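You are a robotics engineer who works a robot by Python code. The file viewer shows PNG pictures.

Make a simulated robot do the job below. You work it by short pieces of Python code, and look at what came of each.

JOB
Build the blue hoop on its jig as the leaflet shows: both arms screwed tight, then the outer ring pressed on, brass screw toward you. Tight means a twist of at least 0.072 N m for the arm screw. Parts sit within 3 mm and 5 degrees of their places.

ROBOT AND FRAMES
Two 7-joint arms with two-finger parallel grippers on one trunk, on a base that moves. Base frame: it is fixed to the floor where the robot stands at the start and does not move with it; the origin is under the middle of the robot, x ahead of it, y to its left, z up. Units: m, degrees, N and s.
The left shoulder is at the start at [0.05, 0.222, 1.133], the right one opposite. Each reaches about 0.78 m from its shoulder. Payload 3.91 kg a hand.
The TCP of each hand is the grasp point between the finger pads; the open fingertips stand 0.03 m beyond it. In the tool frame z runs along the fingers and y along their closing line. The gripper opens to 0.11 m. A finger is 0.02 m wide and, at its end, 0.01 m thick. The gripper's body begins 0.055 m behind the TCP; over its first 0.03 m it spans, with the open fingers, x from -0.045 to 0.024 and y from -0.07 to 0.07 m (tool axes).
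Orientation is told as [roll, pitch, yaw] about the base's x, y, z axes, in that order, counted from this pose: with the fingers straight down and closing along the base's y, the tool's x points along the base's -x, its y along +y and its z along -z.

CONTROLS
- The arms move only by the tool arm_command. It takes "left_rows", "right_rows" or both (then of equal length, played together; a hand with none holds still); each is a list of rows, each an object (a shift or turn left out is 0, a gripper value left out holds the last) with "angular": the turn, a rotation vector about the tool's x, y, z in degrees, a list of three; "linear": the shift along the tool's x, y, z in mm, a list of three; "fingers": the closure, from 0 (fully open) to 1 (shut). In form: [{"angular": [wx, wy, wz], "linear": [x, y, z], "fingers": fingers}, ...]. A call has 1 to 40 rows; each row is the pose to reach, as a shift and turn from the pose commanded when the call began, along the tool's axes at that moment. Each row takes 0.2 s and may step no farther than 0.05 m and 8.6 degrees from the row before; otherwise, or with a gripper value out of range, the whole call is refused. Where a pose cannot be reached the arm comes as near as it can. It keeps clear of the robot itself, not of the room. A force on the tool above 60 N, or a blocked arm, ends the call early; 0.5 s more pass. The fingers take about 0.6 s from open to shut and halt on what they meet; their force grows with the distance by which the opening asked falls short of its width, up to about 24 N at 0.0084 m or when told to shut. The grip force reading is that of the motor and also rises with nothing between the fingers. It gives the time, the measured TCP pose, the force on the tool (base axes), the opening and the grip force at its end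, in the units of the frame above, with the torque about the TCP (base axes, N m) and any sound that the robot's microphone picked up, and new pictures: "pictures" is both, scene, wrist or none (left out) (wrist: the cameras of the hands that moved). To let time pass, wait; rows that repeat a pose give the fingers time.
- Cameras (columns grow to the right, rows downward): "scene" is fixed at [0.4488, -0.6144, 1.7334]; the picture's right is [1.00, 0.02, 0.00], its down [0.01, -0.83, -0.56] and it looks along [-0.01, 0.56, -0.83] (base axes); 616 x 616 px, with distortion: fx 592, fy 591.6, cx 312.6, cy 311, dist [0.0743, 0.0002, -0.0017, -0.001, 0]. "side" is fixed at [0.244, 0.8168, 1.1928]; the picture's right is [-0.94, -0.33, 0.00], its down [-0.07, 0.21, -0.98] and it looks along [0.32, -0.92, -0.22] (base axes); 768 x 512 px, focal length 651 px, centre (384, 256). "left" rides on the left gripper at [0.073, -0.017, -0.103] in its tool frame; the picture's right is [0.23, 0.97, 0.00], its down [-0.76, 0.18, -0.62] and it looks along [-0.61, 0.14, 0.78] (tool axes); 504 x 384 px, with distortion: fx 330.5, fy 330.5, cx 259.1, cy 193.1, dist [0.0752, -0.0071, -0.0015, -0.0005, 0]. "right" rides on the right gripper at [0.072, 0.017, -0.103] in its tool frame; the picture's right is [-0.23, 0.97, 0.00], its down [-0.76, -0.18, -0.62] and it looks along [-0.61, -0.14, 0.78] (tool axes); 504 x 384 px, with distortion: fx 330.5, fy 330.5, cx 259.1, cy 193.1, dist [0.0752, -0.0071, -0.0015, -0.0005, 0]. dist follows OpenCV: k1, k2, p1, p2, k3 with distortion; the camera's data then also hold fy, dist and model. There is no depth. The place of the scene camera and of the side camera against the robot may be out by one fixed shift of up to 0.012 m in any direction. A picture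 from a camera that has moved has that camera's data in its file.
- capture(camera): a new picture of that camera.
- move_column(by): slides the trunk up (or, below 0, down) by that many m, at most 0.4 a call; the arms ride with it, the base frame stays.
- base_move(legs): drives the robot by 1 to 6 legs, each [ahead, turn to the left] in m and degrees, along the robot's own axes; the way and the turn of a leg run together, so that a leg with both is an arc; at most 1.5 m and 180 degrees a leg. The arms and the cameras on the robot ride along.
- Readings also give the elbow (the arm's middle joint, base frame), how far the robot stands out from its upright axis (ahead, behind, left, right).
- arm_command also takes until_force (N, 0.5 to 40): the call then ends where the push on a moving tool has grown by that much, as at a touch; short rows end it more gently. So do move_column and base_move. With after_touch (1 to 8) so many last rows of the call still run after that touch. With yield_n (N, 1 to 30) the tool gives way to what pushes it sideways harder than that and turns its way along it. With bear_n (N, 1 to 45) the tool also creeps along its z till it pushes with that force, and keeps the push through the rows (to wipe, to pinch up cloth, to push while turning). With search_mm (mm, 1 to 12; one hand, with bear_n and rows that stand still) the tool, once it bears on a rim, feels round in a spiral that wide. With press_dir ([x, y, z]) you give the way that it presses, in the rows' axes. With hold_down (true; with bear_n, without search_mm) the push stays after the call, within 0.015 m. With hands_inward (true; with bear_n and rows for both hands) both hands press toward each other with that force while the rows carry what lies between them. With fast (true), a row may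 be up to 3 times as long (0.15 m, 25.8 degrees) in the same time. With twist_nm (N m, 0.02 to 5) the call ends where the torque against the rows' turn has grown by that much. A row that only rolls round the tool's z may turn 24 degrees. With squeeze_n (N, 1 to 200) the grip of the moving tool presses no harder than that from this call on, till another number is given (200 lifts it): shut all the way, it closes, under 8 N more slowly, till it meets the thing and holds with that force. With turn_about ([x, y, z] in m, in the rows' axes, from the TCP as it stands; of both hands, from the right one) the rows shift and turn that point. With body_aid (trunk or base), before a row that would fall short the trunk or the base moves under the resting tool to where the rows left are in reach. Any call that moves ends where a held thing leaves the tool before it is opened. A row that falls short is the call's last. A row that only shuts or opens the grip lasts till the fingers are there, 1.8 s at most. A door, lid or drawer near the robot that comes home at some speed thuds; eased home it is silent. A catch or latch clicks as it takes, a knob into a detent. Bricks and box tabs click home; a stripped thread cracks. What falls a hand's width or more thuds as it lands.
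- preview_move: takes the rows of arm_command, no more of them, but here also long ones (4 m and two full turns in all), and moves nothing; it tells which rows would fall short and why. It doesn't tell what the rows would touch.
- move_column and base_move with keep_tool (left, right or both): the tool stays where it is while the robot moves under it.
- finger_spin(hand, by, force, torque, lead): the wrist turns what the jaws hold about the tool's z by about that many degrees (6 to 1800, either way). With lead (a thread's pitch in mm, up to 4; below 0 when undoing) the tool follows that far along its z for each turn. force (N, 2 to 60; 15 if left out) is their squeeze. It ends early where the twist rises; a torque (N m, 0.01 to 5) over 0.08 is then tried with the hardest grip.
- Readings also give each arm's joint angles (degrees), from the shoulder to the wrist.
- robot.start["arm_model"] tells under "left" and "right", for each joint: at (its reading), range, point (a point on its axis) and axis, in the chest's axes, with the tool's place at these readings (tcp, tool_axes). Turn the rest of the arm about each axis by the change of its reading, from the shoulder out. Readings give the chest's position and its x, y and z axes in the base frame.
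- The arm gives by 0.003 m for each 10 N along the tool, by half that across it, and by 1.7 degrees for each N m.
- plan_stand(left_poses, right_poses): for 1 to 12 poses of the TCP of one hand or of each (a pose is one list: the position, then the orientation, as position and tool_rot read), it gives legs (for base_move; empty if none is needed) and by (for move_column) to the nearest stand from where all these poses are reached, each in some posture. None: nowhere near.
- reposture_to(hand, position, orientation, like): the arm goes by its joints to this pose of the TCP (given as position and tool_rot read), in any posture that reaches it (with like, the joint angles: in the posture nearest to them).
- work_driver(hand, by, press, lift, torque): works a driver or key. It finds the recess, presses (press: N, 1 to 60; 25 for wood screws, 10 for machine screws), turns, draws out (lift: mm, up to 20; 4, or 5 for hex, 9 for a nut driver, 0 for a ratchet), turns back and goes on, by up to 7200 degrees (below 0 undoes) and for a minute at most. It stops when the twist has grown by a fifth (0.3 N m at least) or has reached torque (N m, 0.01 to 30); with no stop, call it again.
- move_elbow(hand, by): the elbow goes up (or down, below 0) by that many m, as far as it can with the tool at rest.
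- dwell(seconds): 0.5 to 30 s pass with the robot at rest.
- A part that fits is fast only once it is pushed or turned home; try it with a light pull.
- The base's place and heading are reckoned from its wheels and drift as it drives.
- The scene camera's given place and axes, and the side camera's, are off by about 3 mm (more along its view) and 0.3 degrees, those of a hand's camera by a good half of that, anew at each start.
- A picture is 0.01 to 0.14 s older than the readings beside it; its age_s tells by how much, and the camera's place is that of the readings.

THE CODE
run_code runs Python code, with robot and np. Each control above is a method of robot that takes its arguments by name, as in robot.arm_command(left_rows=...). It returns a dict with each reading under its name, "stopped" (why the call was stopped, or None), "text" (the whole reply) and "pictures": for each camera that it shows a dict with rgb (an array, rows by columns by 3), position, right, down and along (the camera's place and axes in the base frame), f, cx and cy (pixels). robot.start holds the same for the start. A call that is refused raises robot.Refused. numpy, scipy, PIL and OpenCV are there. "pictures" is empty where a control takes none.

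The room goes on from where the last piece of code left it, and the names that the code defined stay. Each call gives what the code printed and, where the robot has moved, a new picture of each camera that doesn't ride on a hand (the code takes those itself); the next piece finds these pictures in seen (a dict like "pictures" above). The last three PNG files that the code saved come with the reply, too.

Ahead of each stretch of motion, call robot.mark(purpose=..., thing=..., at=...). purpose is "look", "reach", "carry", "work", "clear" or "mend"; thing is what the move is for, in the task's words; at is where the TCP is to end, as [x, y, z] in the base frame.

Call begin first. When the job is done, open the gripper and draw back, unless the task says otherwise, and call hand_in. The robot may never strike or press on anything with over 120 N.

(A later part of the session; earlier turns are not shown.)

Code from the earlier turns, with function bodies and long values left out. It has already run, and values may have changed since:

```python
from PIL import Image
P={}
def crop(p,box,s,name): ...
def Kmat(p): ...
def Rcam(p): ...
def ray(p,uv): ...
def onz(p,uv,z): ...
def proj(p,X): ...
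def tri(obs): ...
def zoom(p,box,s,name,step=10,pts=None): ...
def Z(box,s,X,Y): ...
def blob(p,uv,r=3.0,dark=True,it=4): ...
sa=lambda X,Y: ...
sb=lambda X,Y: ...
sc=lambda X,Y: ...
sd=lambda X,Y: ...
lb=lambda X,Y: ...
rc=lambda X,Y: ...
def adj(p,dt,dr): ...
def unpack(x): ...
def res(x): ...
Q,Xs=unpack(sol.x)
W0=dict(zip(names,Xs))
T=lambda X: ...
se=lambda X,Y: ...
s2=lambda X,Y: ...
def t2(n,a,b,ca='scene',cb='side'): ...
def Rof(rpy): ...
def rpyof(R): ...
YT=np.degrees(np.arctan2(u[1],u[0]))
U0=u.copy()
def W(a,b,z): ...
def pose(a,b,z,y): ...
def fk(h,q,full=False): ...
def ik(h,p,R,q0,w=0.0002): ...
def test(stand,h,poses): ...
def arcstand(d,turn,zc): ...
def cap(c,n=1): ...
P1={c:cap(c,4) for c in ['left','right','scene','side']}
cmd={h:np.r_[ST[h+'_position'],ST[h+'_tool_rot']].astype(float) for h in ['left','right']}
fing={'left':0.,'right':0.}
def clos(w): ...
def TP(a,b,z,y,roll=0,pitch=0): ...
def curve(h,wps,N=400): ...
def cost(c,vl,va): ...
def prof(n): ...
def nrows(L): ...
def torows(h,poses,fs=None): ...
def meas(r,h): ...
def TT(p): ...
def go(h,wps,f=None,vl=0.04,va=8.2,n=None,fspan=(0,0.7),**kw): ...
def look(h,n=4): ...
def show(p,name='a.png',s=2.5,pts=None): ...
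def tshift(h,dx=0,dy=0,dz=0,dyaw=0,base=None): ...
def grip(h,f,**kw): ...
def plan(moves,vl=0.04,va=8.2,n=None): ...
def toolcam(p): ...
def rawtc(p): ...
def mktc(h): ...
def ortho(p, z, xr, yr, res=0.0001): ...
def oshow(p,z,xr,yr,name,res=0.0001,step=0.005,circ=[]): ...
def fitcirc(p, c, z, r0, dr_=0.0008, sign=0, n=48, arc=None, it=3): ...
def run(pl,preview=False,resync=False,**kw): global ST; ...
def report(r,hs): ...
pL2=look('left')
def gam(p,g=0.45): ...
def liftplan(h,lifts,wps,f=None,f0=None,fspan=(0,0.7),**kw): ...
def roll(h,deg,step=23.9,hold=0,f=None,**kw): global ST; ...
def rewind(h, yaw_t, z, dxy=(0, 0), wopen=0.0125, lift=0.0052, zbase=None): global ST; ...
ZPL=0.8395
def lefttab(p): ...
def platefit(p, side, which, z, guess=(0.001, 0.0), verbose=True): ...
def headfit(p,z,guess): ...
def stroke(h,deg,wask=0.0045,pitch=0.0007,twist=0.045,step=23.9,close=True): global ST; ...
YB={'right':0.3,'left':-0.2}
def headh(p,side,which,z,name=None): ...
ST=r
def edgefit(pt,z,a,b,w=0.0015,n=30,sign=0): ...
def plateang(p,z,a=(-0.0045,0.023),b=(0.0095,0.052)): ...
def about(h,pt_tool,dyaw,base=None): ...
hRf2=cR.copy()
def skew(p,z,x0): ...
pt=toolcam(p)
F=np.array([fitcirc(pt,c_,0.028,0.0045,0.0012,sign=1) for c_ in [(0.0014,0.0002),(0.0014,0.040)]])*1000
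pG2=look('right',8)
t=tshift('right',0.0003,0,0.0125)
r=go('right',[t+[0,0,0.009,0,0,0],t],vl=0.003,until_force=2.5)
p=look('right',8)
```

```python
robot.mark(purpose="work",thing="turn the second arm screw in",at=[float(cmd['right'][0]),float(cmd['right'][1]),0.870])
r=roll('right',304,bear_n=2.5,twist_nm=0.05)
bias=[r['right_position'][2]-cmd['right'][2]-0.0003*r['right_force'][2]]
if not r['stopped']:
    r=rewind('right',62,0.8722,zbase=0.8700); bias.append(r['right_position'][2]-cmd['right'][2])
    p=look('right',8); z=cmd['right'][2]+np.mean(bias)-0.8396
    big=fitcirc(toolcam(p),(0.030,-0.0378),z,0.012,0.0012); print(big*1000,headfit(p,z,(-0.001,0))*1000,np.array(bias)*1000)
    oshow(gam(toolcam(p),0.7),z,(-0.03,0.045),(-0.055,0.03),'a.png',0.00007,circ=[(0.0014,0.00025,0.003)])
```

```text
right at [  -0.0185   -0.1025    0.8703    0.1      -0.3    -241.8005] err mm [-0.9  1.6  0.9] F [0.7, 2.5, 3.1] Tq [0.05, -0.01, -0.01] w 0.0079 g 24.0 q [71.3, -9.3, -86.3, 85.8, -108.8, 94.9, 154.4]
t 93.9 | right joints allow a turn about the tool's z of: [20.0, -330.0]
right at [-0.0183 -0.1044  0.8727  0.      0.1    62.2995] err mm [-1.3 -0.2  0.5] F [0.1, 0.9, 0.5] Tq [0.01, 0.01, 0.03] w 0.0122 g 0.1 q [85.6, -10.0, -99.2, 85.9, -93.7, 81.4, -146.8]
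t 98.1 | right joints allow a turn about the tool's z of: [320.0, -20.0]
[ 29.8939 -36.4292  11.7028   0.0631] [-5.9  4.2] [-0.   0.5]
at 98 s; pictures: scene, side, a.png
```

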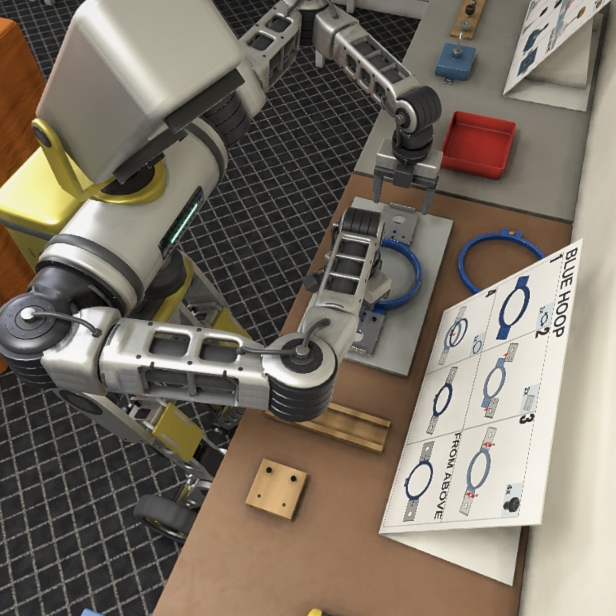

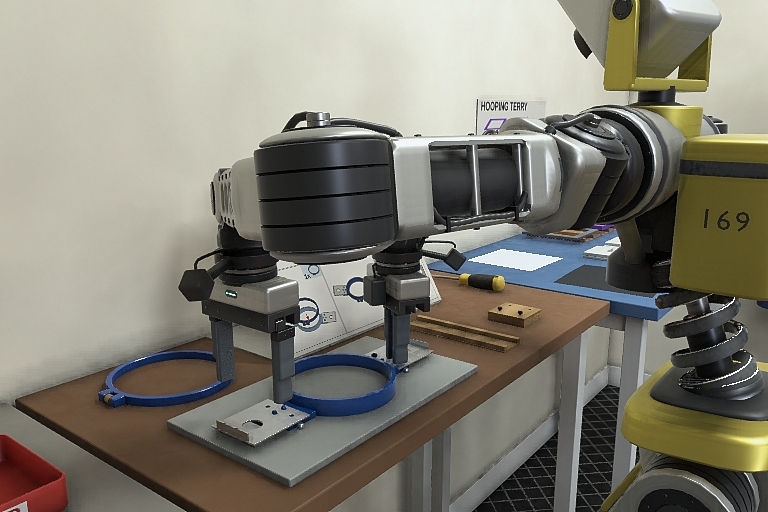

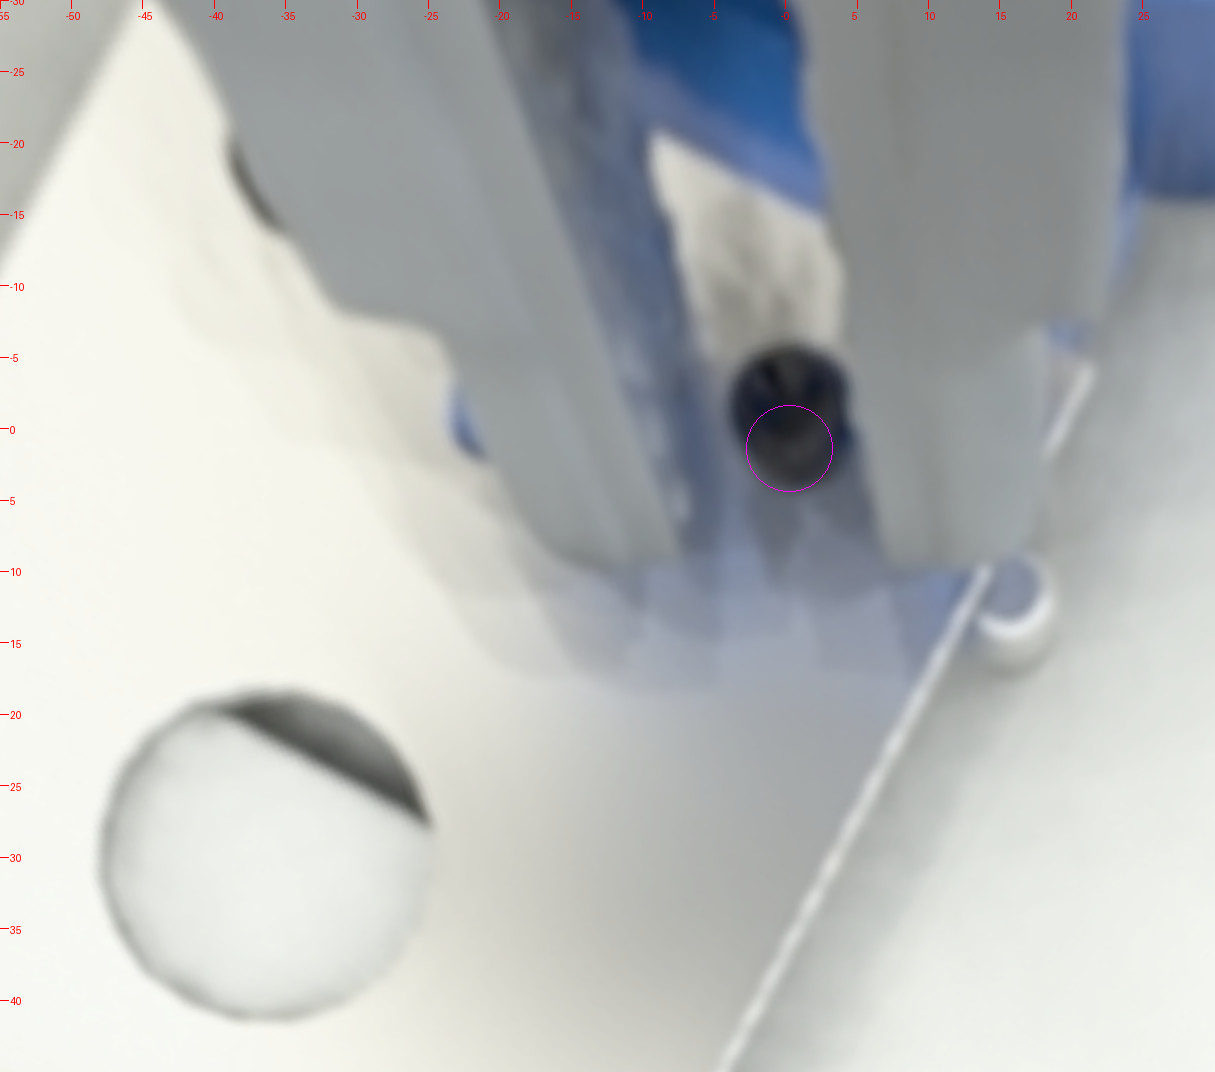

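```python
def rundown(h,y0,zfloor,bias,guess_big=None,nmax=5,deg=304,pitch=0.00075):
    tot=0
    for i in range(nmax):
        r,d=stroke(h,deg,pitch=pitch); tot+=d
        if r['stopped']: break
        bias.append(r[h+'_position'][2]-cmd[h][2]-0.0003*r[h+'_force'][2]); b=np.mean(bias)
        if i==nmax-1: break
        r=rewind(h,y0,max(cmd[h][2],zfloor+0.0015-b),zbase=zfloor-b); bias.append(r[h+'_position'][2]-cmd[h][2])
        p=look(h,4); z=cmd[h][2]+np.mean(bias)-zfloor+0.0298
        print('   head edges',headfit(p,z,(0.0 if h=='right' else -0.001,0))*1000,'bias',round(np.mean(bias)*1000,2))
    print('total',tot); return r
r=rundown('right',62,0.8694,bias,nmax=4)
```

```text
right at [  -0.0182   -0.1046    0.8723   -0.3      -0.2    -242.2005] err mm [-1.3 -0.4  0.7] F [-0.8, 0.0, 2.8] Tq [0.02, 0.01, 0.0] w 0.0078 g 9.1 q [71.4, -9.2, -86.4, 86.1, -108.9, 95.0, 154.9]
t 101.8 | right joints allow a turn about the tool's z of: [30.0, -330.0]
turned 304
right at [-0.0172 -0.1039  0.8722  0.      0.1    62.2995] err mm [-0.1 -0.1  0.6] F [0.3, -0.3, -0.1] Tq [-0.02, -0.01, -0.02] w 0.0129 g 0.1 q [84.8, -9.9, -98.5, 85.7, -94.6, 82.1, -147.0]
t 105.7 | right joints allow a turn about the tool's z of: [330.0, -20.0]
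   head edges [-5.2  4.9] bias 0.26
right at [  -0.0169   -0.1031    0.8715    0.1      -0.1    -241.7005] err mm [0.4 0.5 0.6] F [-0.3, 0.4, 0.2] Tq [0.02, 0.01, 0.0] w 0.0083 g 10.5 q [71.2, -9.4, -86.2, 85.7, -109.0, 95.3, 154.4]
t 108.9 | right joints allow a turn about the tool's z of: [30.0, -330.0]
turned 304
right at [-0.0172 -0.1032  0.8714 -0.3     0.1    62.2995] err mm [0.1 0.6 0.5] F [-1.1, 0.2, 0.3] Tq [-0.02, -0.04, -0.01] w 0.0125 g 0.0 q [85.2, -10.2, -99.4, 85.9, -94.4, 81.4, -146.6]
t 112.7 | right joints allow a turn about the tool's z of: [330.0, -20.0]
   head edges [-4.6  5.4] bias 0.33
right at [  -0.0177   -0.1034    0.8711   -0.1       0.2    -242.0005] err mm [-0.4  0.5  0.8] F [-0.9, 0.2, -0.2] Tq [-0.02, 0.0, -0.01] w 0.0083 g 11.8 q [70.5, -9.4, -86.0, 85.8, -109.9, 95.5, 154.4]
t 115.9 | right joints allow a turn about the tool's z of: [20.0, -330.0]
turned 304
right at [-0.0174 -0.1033  0.8707 -0.2     0.1    62.4995] err mm [-0.1  0.5  0.2] F [0.8, -0.1, 0.1] Tq [0.03, 0.03, -0.01] w 0.0123 g 0.1 q [85.3, -10.1, -99.2, 85.8, -94.1, 81.4, -146.9]
t 119.8 | right joints allow a turn about the tool's z of: [330.0, -20.0]
   head edges [-5.3  4.7] bias 0.38
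right at [  -0.0163   -0.1044    0.8706   -0.4      -0.2    -187.7005] err mm [ 0.6 -0.9  0.6] F [1.3, -0.6, 0.6] Tq [0.03, -0.03, -0.02] w 0.0083 g 18.3 q [74.7, -8.9, -89.5, 85.9, -105.2, 91.4, 101.2]
t 123.2 | right joints allow a turn about the tool's z of: [80.0, -270.0] / stopped in row 13 (right hand): the torque grew by the amount asked; the commanded pose is now the measured one
turned 250.0
total 1162.0005065248433
at 123 s; pictures: scene, side
```

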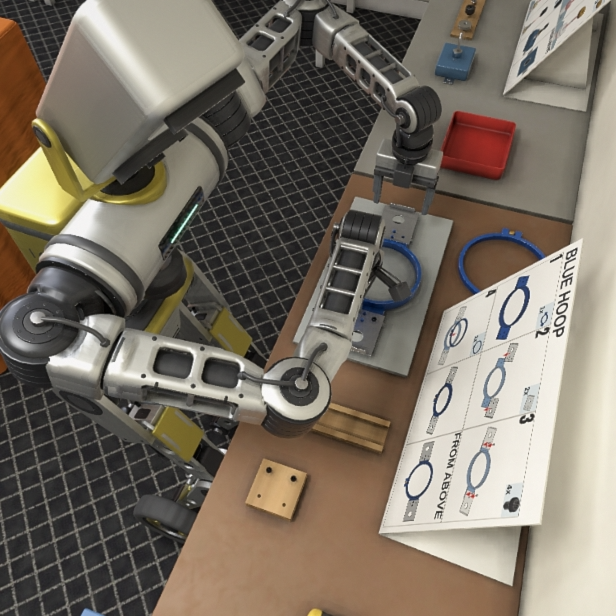

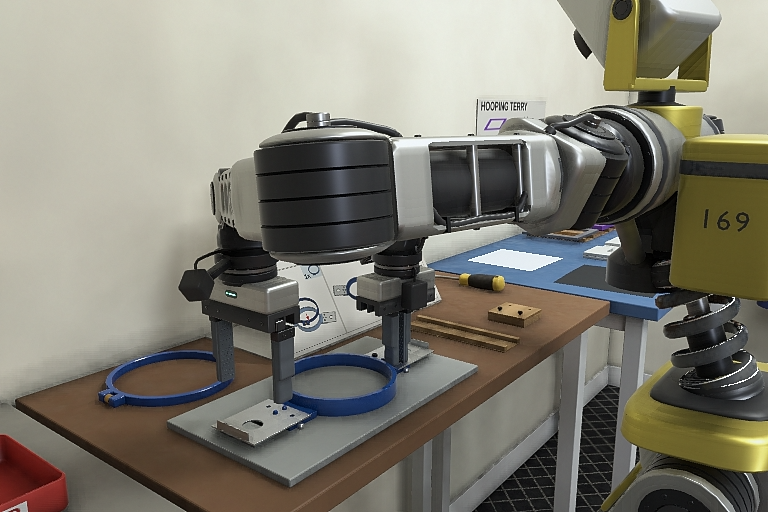

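```python
def tighten(h,deg=60,step=2.5,twist=0.095):
    global ST
    n=int(deg/step); y0=cmd[h][5]
    rows=[{'fingers':1.0}]+[{'angular':[0,0,float(step*(i+1))]} for i in range(n)]
    r=robot.arm_command(**{h+'_rows':rows},twist_nm=twist); ST=r; fing[h]=1.0
    d=n*step
    if r['stopped']: d=(y0+YB[h]-r[h+'_tool_rot'][2]+5)%360-5
    cmd[h][5]=y0-d; report(r,[h]); print('turned',round(d,1)); return r,d
r,d=tighten('right',55)
```

```text
right at [  -0.0181   -0.1048    0.8698   -0.1      -0.2    -242.7005] err mm [-1.3 -0.7 -0.2] F [0.4, 0.1, -0.1] Tq [-0.02, 0.03, 0.05] w 0.0082 g 18.0 q [70.9, -9.1, -86.0, 86.1, -109.4, 95.3, 155.1]
t 129.3 | right joints allow a turn about the tool's z of: [30.0, -330.0]
turned 55.0
at 129 s; pictures: scene, side
```

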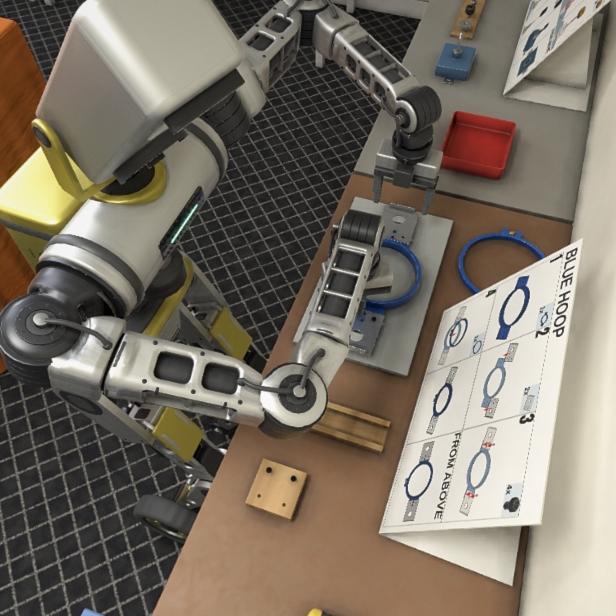

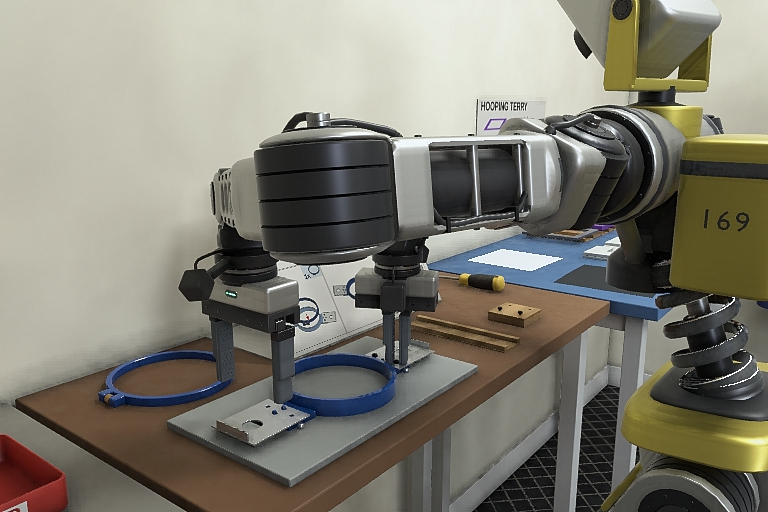

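```python
def tq(h,n=4):
    global ST
    v=[]
    for _ in range(n):
        r=robot.dwell(seconds=0.5); ST=r; v.append([*r[h+'_wrist_torque'],r[h+'_gripper_force'],*r[h+'_mean force']])
    v=np.array(v); print('tz',v[:,2],'mean',v.mean(0)); return v
tq('right',3)
pT1=look('right',12)
oshow(gam(toolcam(pT1),0.5),0.029,(-0.016,0.02),(-0.025,0.025),'b.png',0.00005,circ=[(0.0014,0.00025,0.004)])
sd8=cap('side',12); zoom(sd8,(365,330,435,380),16,'c.png',5)
```

```text
tz [0.01 0.01 0.03] mean [-0.0233  0.01    0.0167 17.3    -0.1833 -0.08    0.0833]
at 131 s; pictures: scene, side, b.png, c.png
```

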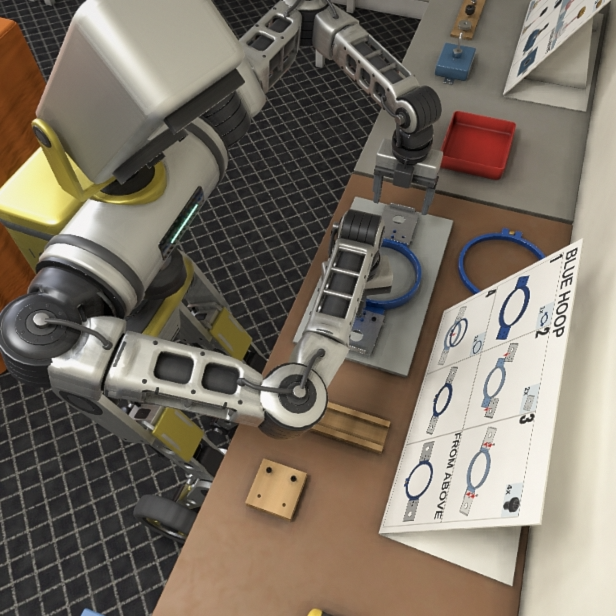

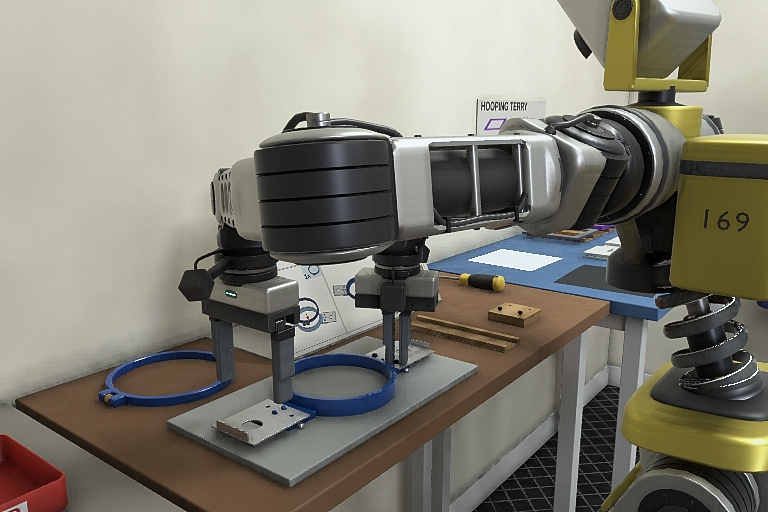

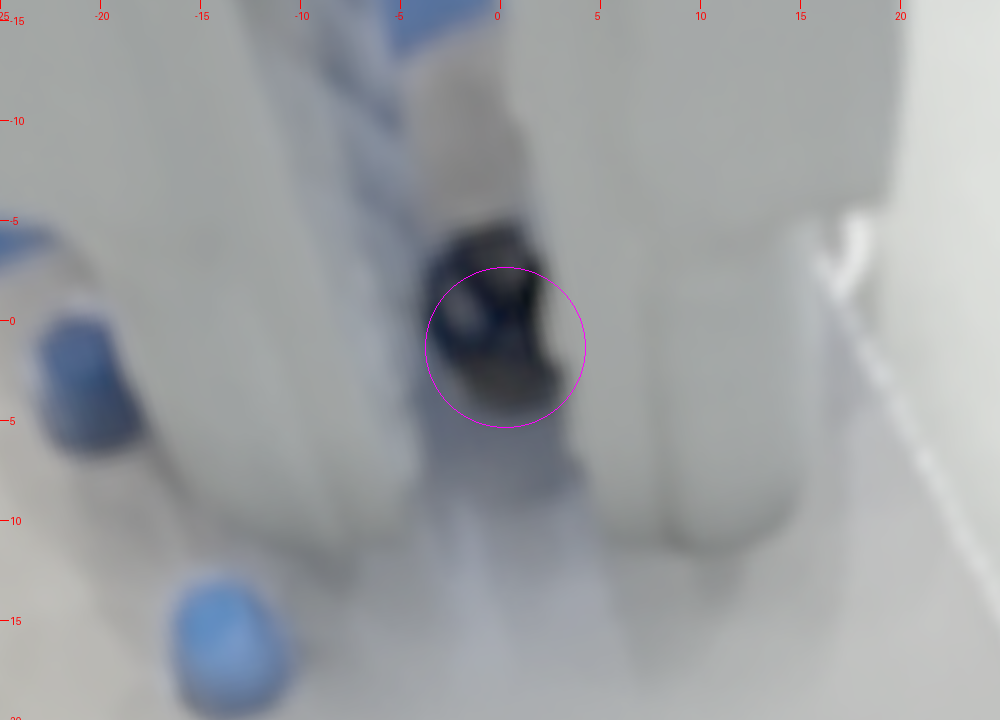

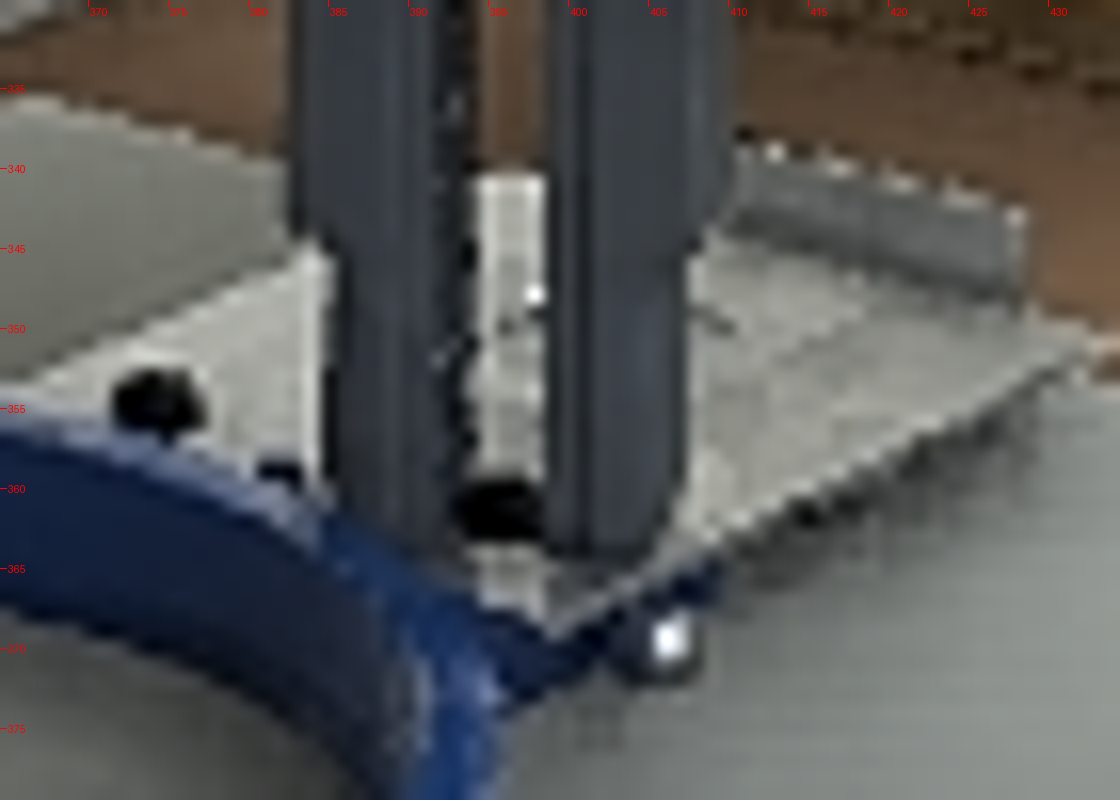

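```python
print(proj(Q['side'],[W0['RhN']+[0,0,.002],W0['RhF']+[0,0,.002]]))
r=rewind('right',-120,cmd['right'][2]+0.0001,zbase=0.8692)
pA=look('right',12)
r=grip('right',1.0)
pB=look('right',12)
r,d=tighten('right',40,2.5,0.09)
pC=look('right',12)
ims=[oshow(gam(toolcam(q),0.45),0.0275,(-0.010,0.012),(-0.01,0.01),None,0.00004) for q in (pA,pB,pC)]
Image.fromarray(np.hstack([np.array(i) for i in ims])).save('a.png')
```

```text
[[397.009  362.7532]
 [376.5595 355.7754]]
right at [  -0.0179   -0.1047    0.8701   -0.2       0.1    -119.3005] err mm [-1.  -0.7  0. ] F [-0.6, 0.4, 0.0] Tq [0.0, 0.02, -0.03] w 0.0129 g 0.0 q [79.2, -9.1, -93.6, 85.9, -100.4, 87.2, 34.0]
t 133.2 | right joints allow a turn about the tool's z of: [140.0, -200.0]
right at [  -0.0184   -0.1044    0.8698   -0.3       0.1    -119.3005] err mm [-1.4 -0.2 -0.3] F [-1.1, 1.4, 0.5] Tq [0.04, 0.01, 0.02] w 0.0082 g 24.3 q [79.1, -9.2, -93.6, 85.9, -100.4, 87.2, 33.9]
t 133.8 | right joints allow a turn about the tool's z of: [140.0, -200.0]
right at [  -0.018    -0.1043    0.8699   -0.3       0.     -159.6005] err mm [-1.  -0.2 -0.2] F [0.9, 0.9, -0.3] Tq [0.01, 0.02, 0.05] w 0.0081 g 24.0 q [76.0, -9.0, -91.0, 85.9, -103.8, 89.8, 73.4]
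t 138.4 | right joints allow a turn about the tool's z of: [100.0, -240.0]
turned 40.0
at 138 s; pictures: scene, side, a.png
```

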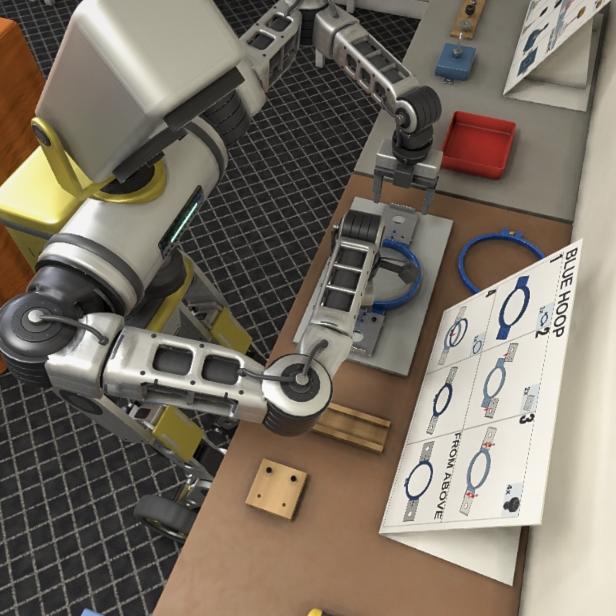

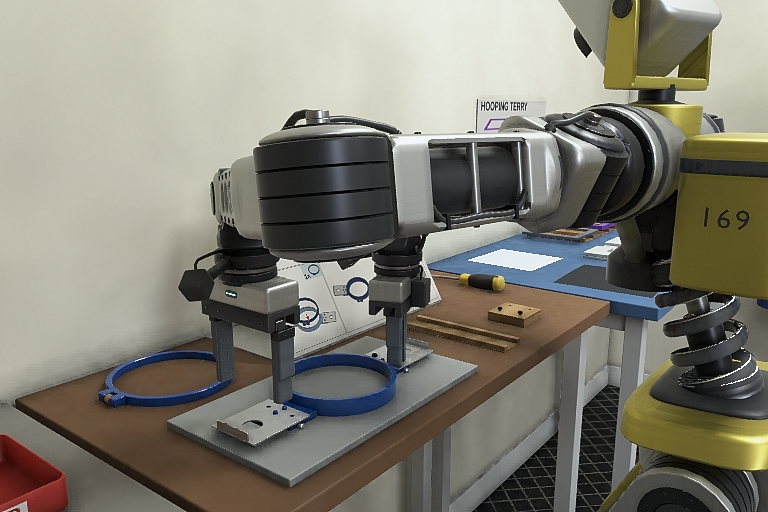

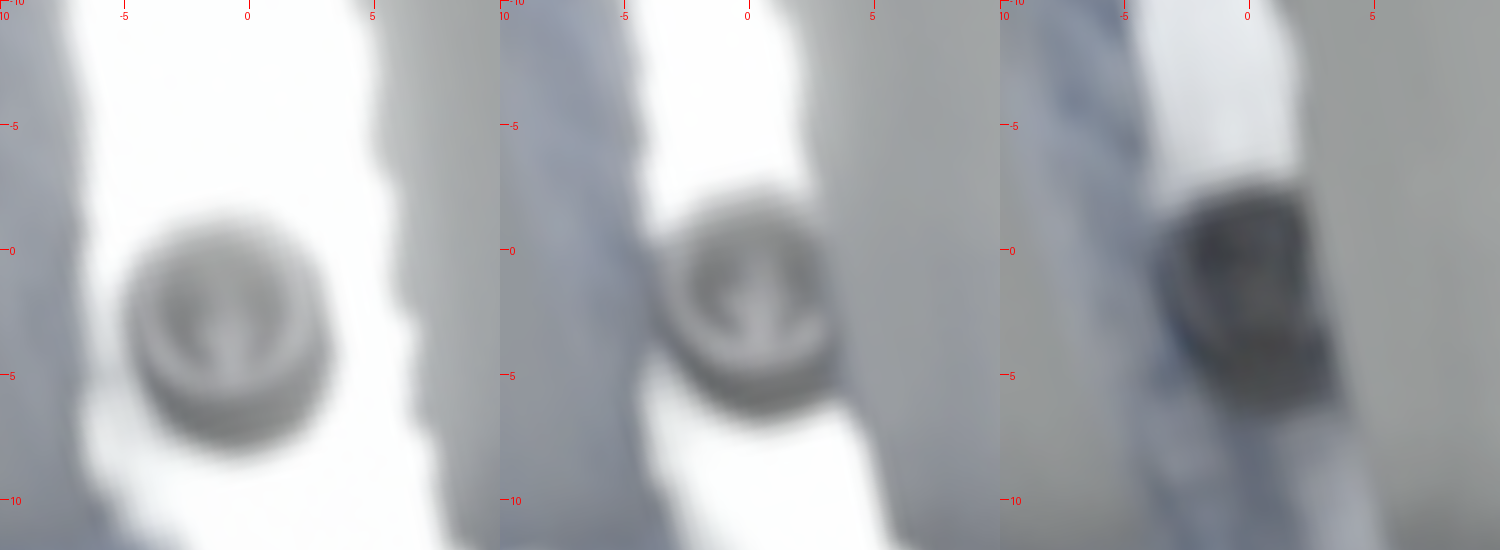

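```python
pC=look('right',40)
def enh(q,c=(0.0015,0.0003),z=0.0275,rad=0.0036):
    pt=toolcam(q); pt=dict(pt); pt['rgb']=q['rgb'].astype(np.float32)
    im,xs,ys=ortho(pt,z,(c[0]-0.006,c[0]+0.006),(c[1]-0.006,c[1]+0.006),0.00003); g=im.mean(2)
    m=np.hypot(*np.meshgrid(xs-c[0],ys-c[1],indexing='ij'))<rad*0.75
    lo,hi=np.percentile(g[m],[1,95]); return (np.clip((g-lo)/(hi-lo)*0.8+0.05,0,1)*255).astype(np.uint8)
Image.fromarray(np.hstack([enh(pA,(0.0028,-0.0008)),enh(pB),enh(pC),enh(pT1,(-0.0005,0))])).save('a.png')
```

```text
at 138 s; pictures: a.png
```

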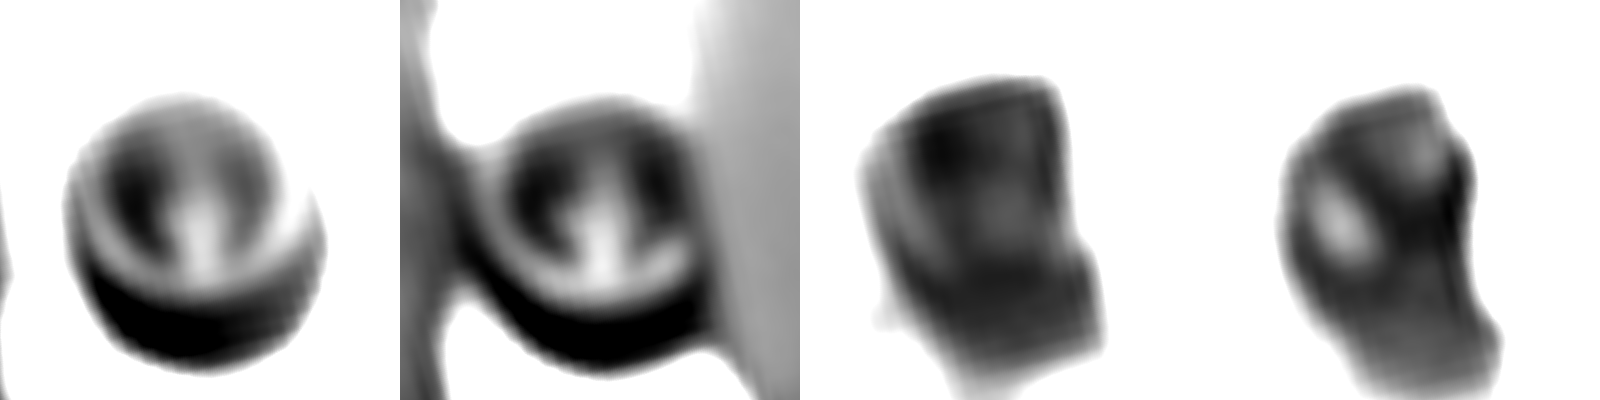

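```python
r=rewind('right',-120,cmd['right'][2],zbase=0.8692)
pD=look('right',30)
def headc(q,z=0.0275):
    f=fitcirc(toolcam(q),(0.002,0),z,0.0045,0.0018,sign=1); return f
fa,fd=headc(pA),headc(pD); print(fa*1000,fd*1000)
Image.fromarray(np.hstack([enh(pA,fa[:2]),enh(pD,fd[:2])])).resize((1400,700)).save('a.png')
oshow(gam(toolcam(pD),0.8),0.0305,(-0.04,0.05),(-0.06,0.06),'b.png',0.0001)
oshow(gam(toolcam(pA),0.8),0.0305,(-0.04,0.05),(-0.06,0.06),'c.png',0.0001)
```

```text
right at [  -0.0179   -0.1052    0.8702   -0.2       0.3    -119.8005] err mm [-1.2 -1.1  0.1] F [0.3, 0.1, -0.4] Tq [0.04, 0.02, 0.01] w 0.0131 g 0.0 q [78.5, -8.9, -93.3, 86.2, -101.4, 87.5, 34.5]
t 140.0 | right joints allow a turn about the tool's z of: [140.0, -200.0]
[ 3.4156 -0.8444  4.6258  0.183 ] [2.6838 0.0094 4.6404 0.1677]
at 140 s; pictures: scene, side, a.png, b.png, c.png
```

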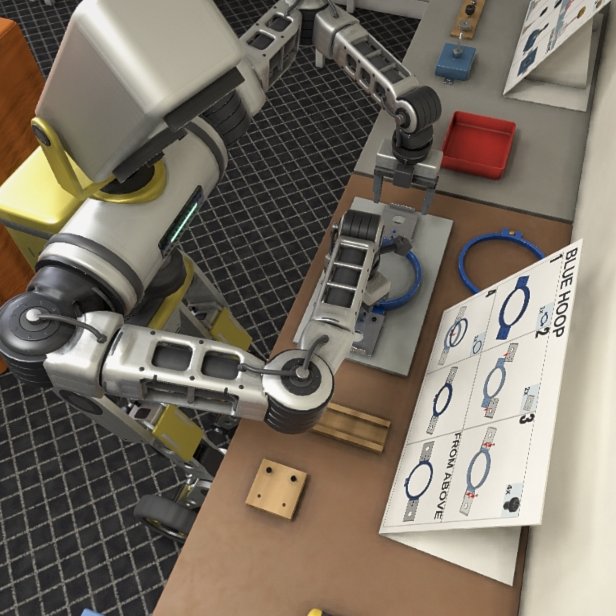

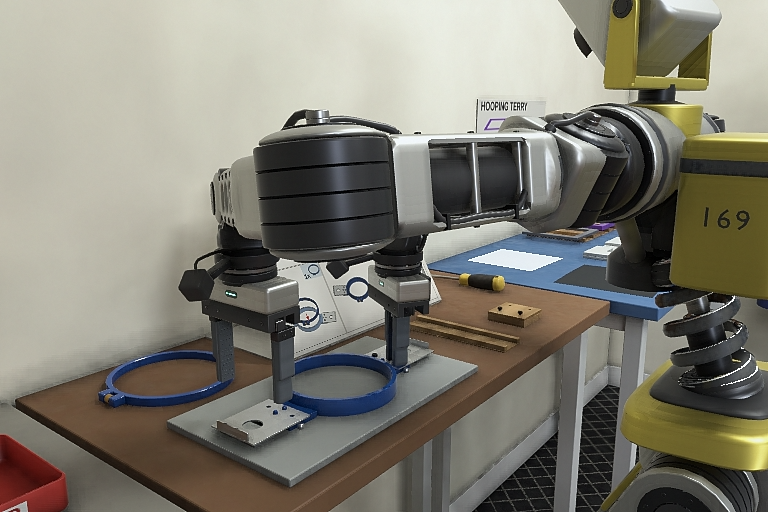

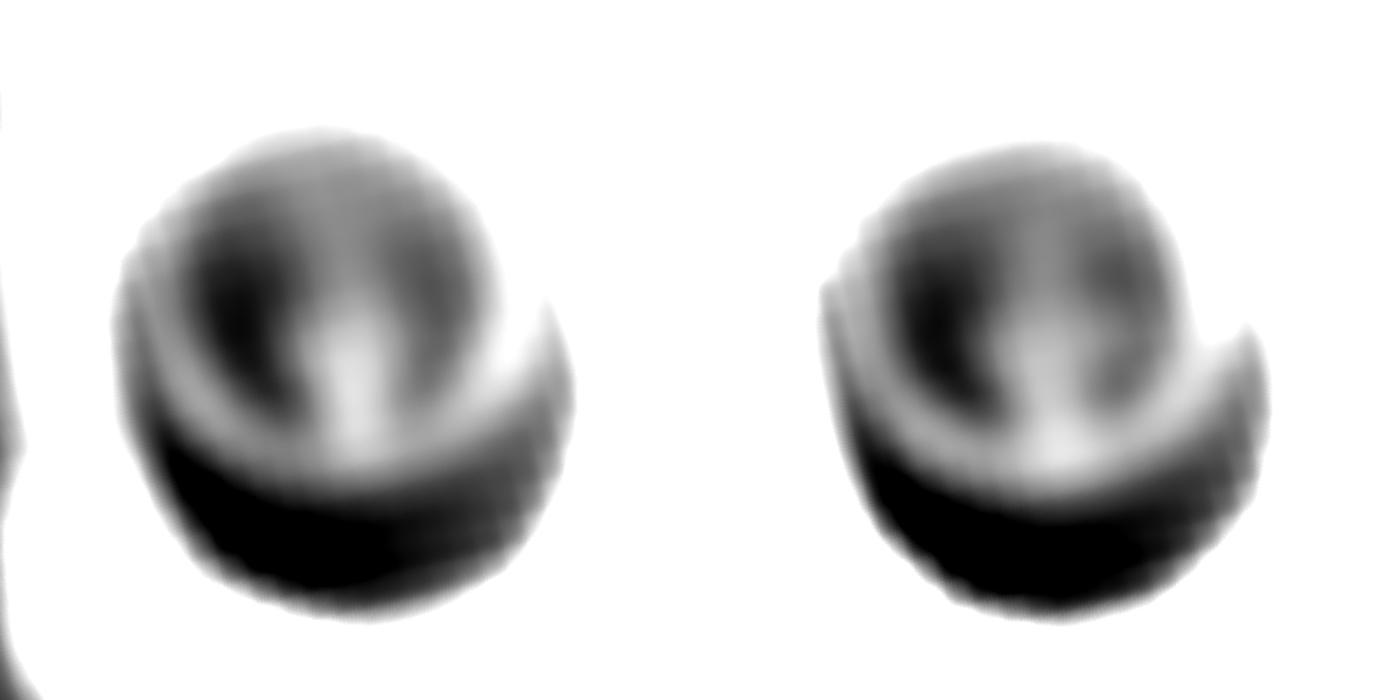

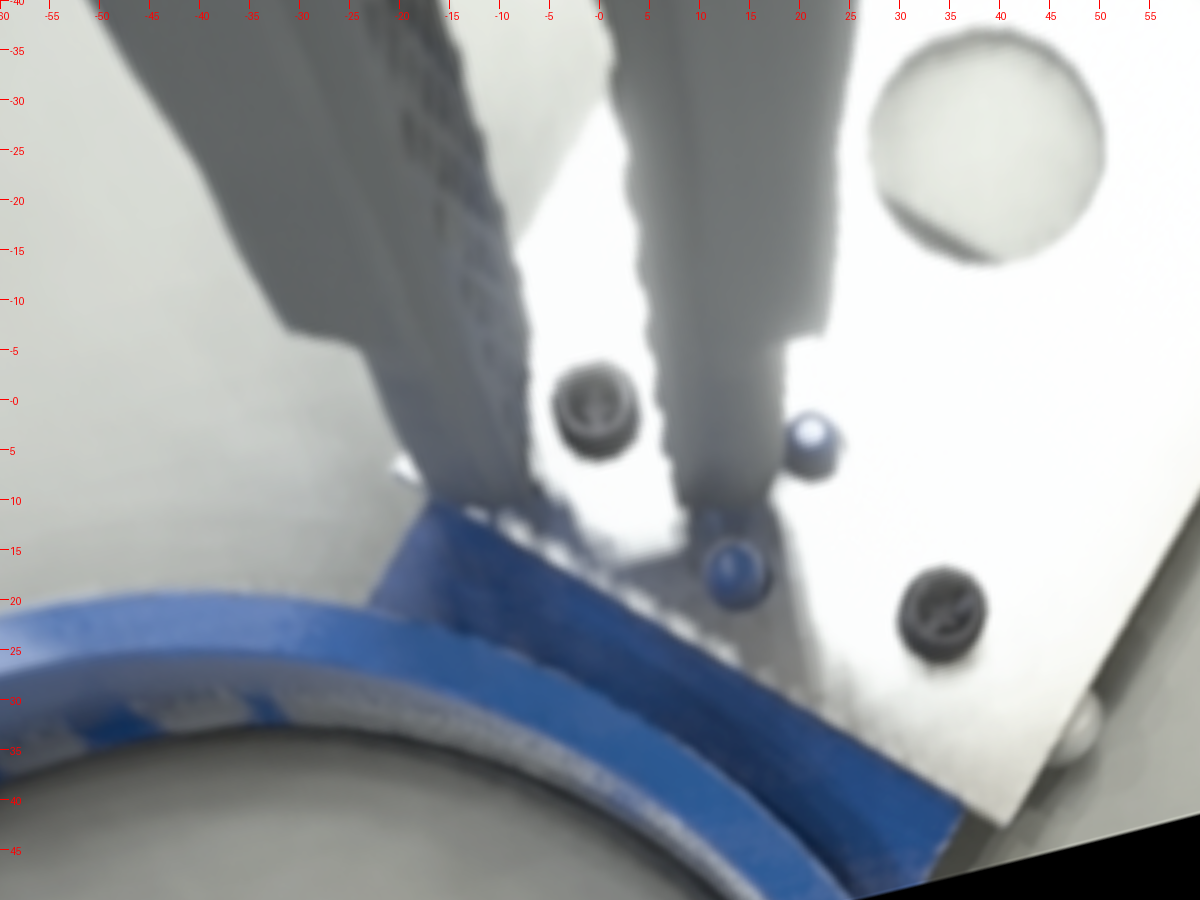

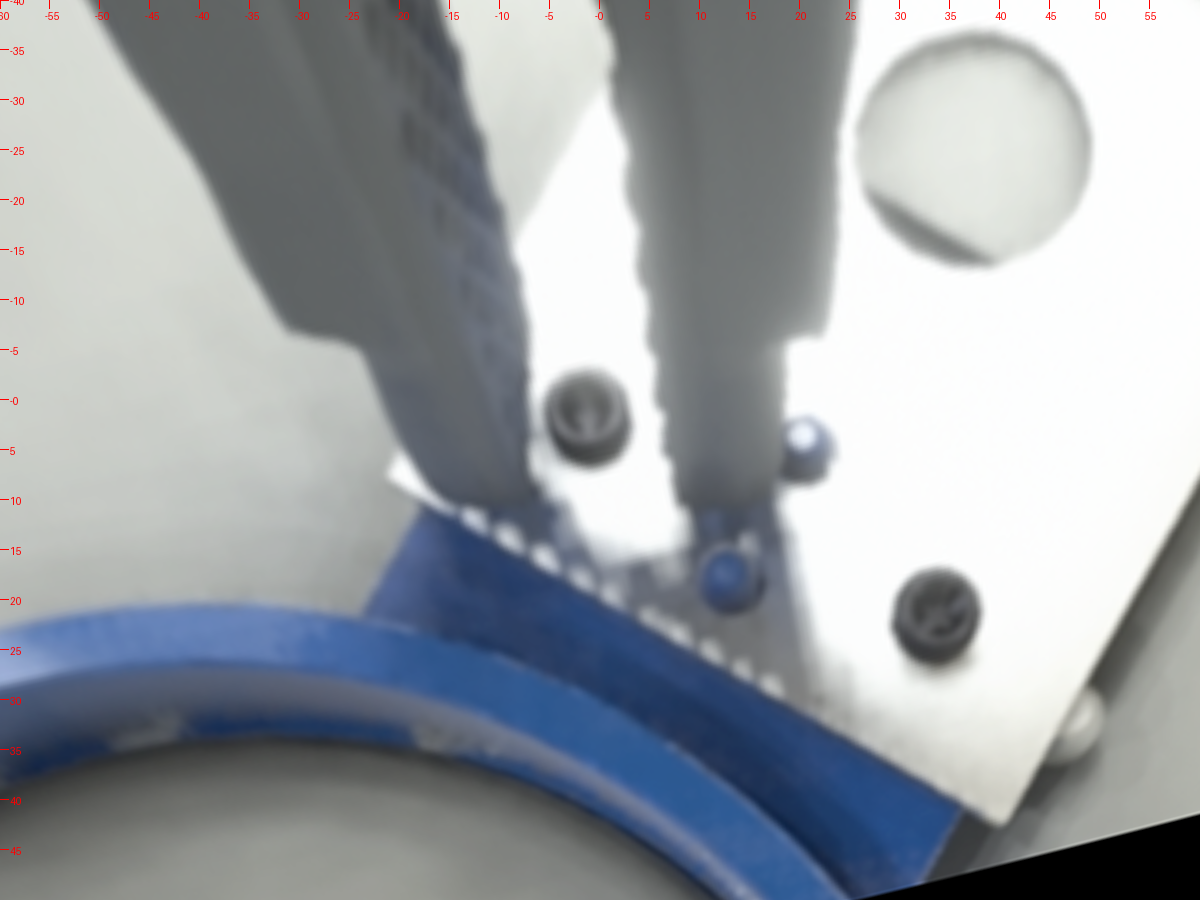

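```python
zoom(P1['right'],(135,150,235,260),9,'a.png',10)
zoom(P['side'],(420,260,515,300),14,'b.png',5)
for nm,ps in [('S2',TP(-0.011,-0.424,0.869,180)),('S1',TP(-0.051,-0.424,0.869,180))]:
    c=cmd['left']; pl=plan({'left':dict(wps=[c+[0,0,0.04,0,0,0],ps+[0,0,0.07,0,0,0],ps])}); print(nm); run(pl,preview=True)
ptl=toolcam(pL2)
for uv in [(162.0,95.5),(161.3,136),(359,138.7),(342.5,172.5)]: print('tip',onz(ptl,uv,0.03))
zoom(pL2,(130,80,390,190),6,'c.png',10)
```

```text
S2
17 rows; left hand would fall short: row 6, 7, 8, 9, 10, 11, 12, 13, 14, 15, 16, 17 (row 6: the arm would meet the other arm; short by 0.032 m and 5.0 degrees; no clear posture reaches the last pose from here; with body_aid the robot looks for a place from which the rows are in reach)
S1
17 rows; left hand would fall short: row 6, 7, 8, 9, 10, 11, 12, 13, 14, 15, 16, 17 (row 6: the arm would meet the other arm; short by 0.032 m and 5.0 degrees; no clear posture reaches the last pose from here; it does with the tool turned by [-27.0, -13.0, 0.0] degrees about the base axes; with body_aid the robot looks for a place from which the rows are in reach)
tip [ 0.0096 -0.0443  0.03  ]
tip [-0.0096 -0.0438  0.03  ]
tip [0.0094 0.0438 0.03  ]
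tip [-0.0098  0.0438  0.03  ]
at 140 s; pictures: scene, side, a.png, b.png, c.png
```

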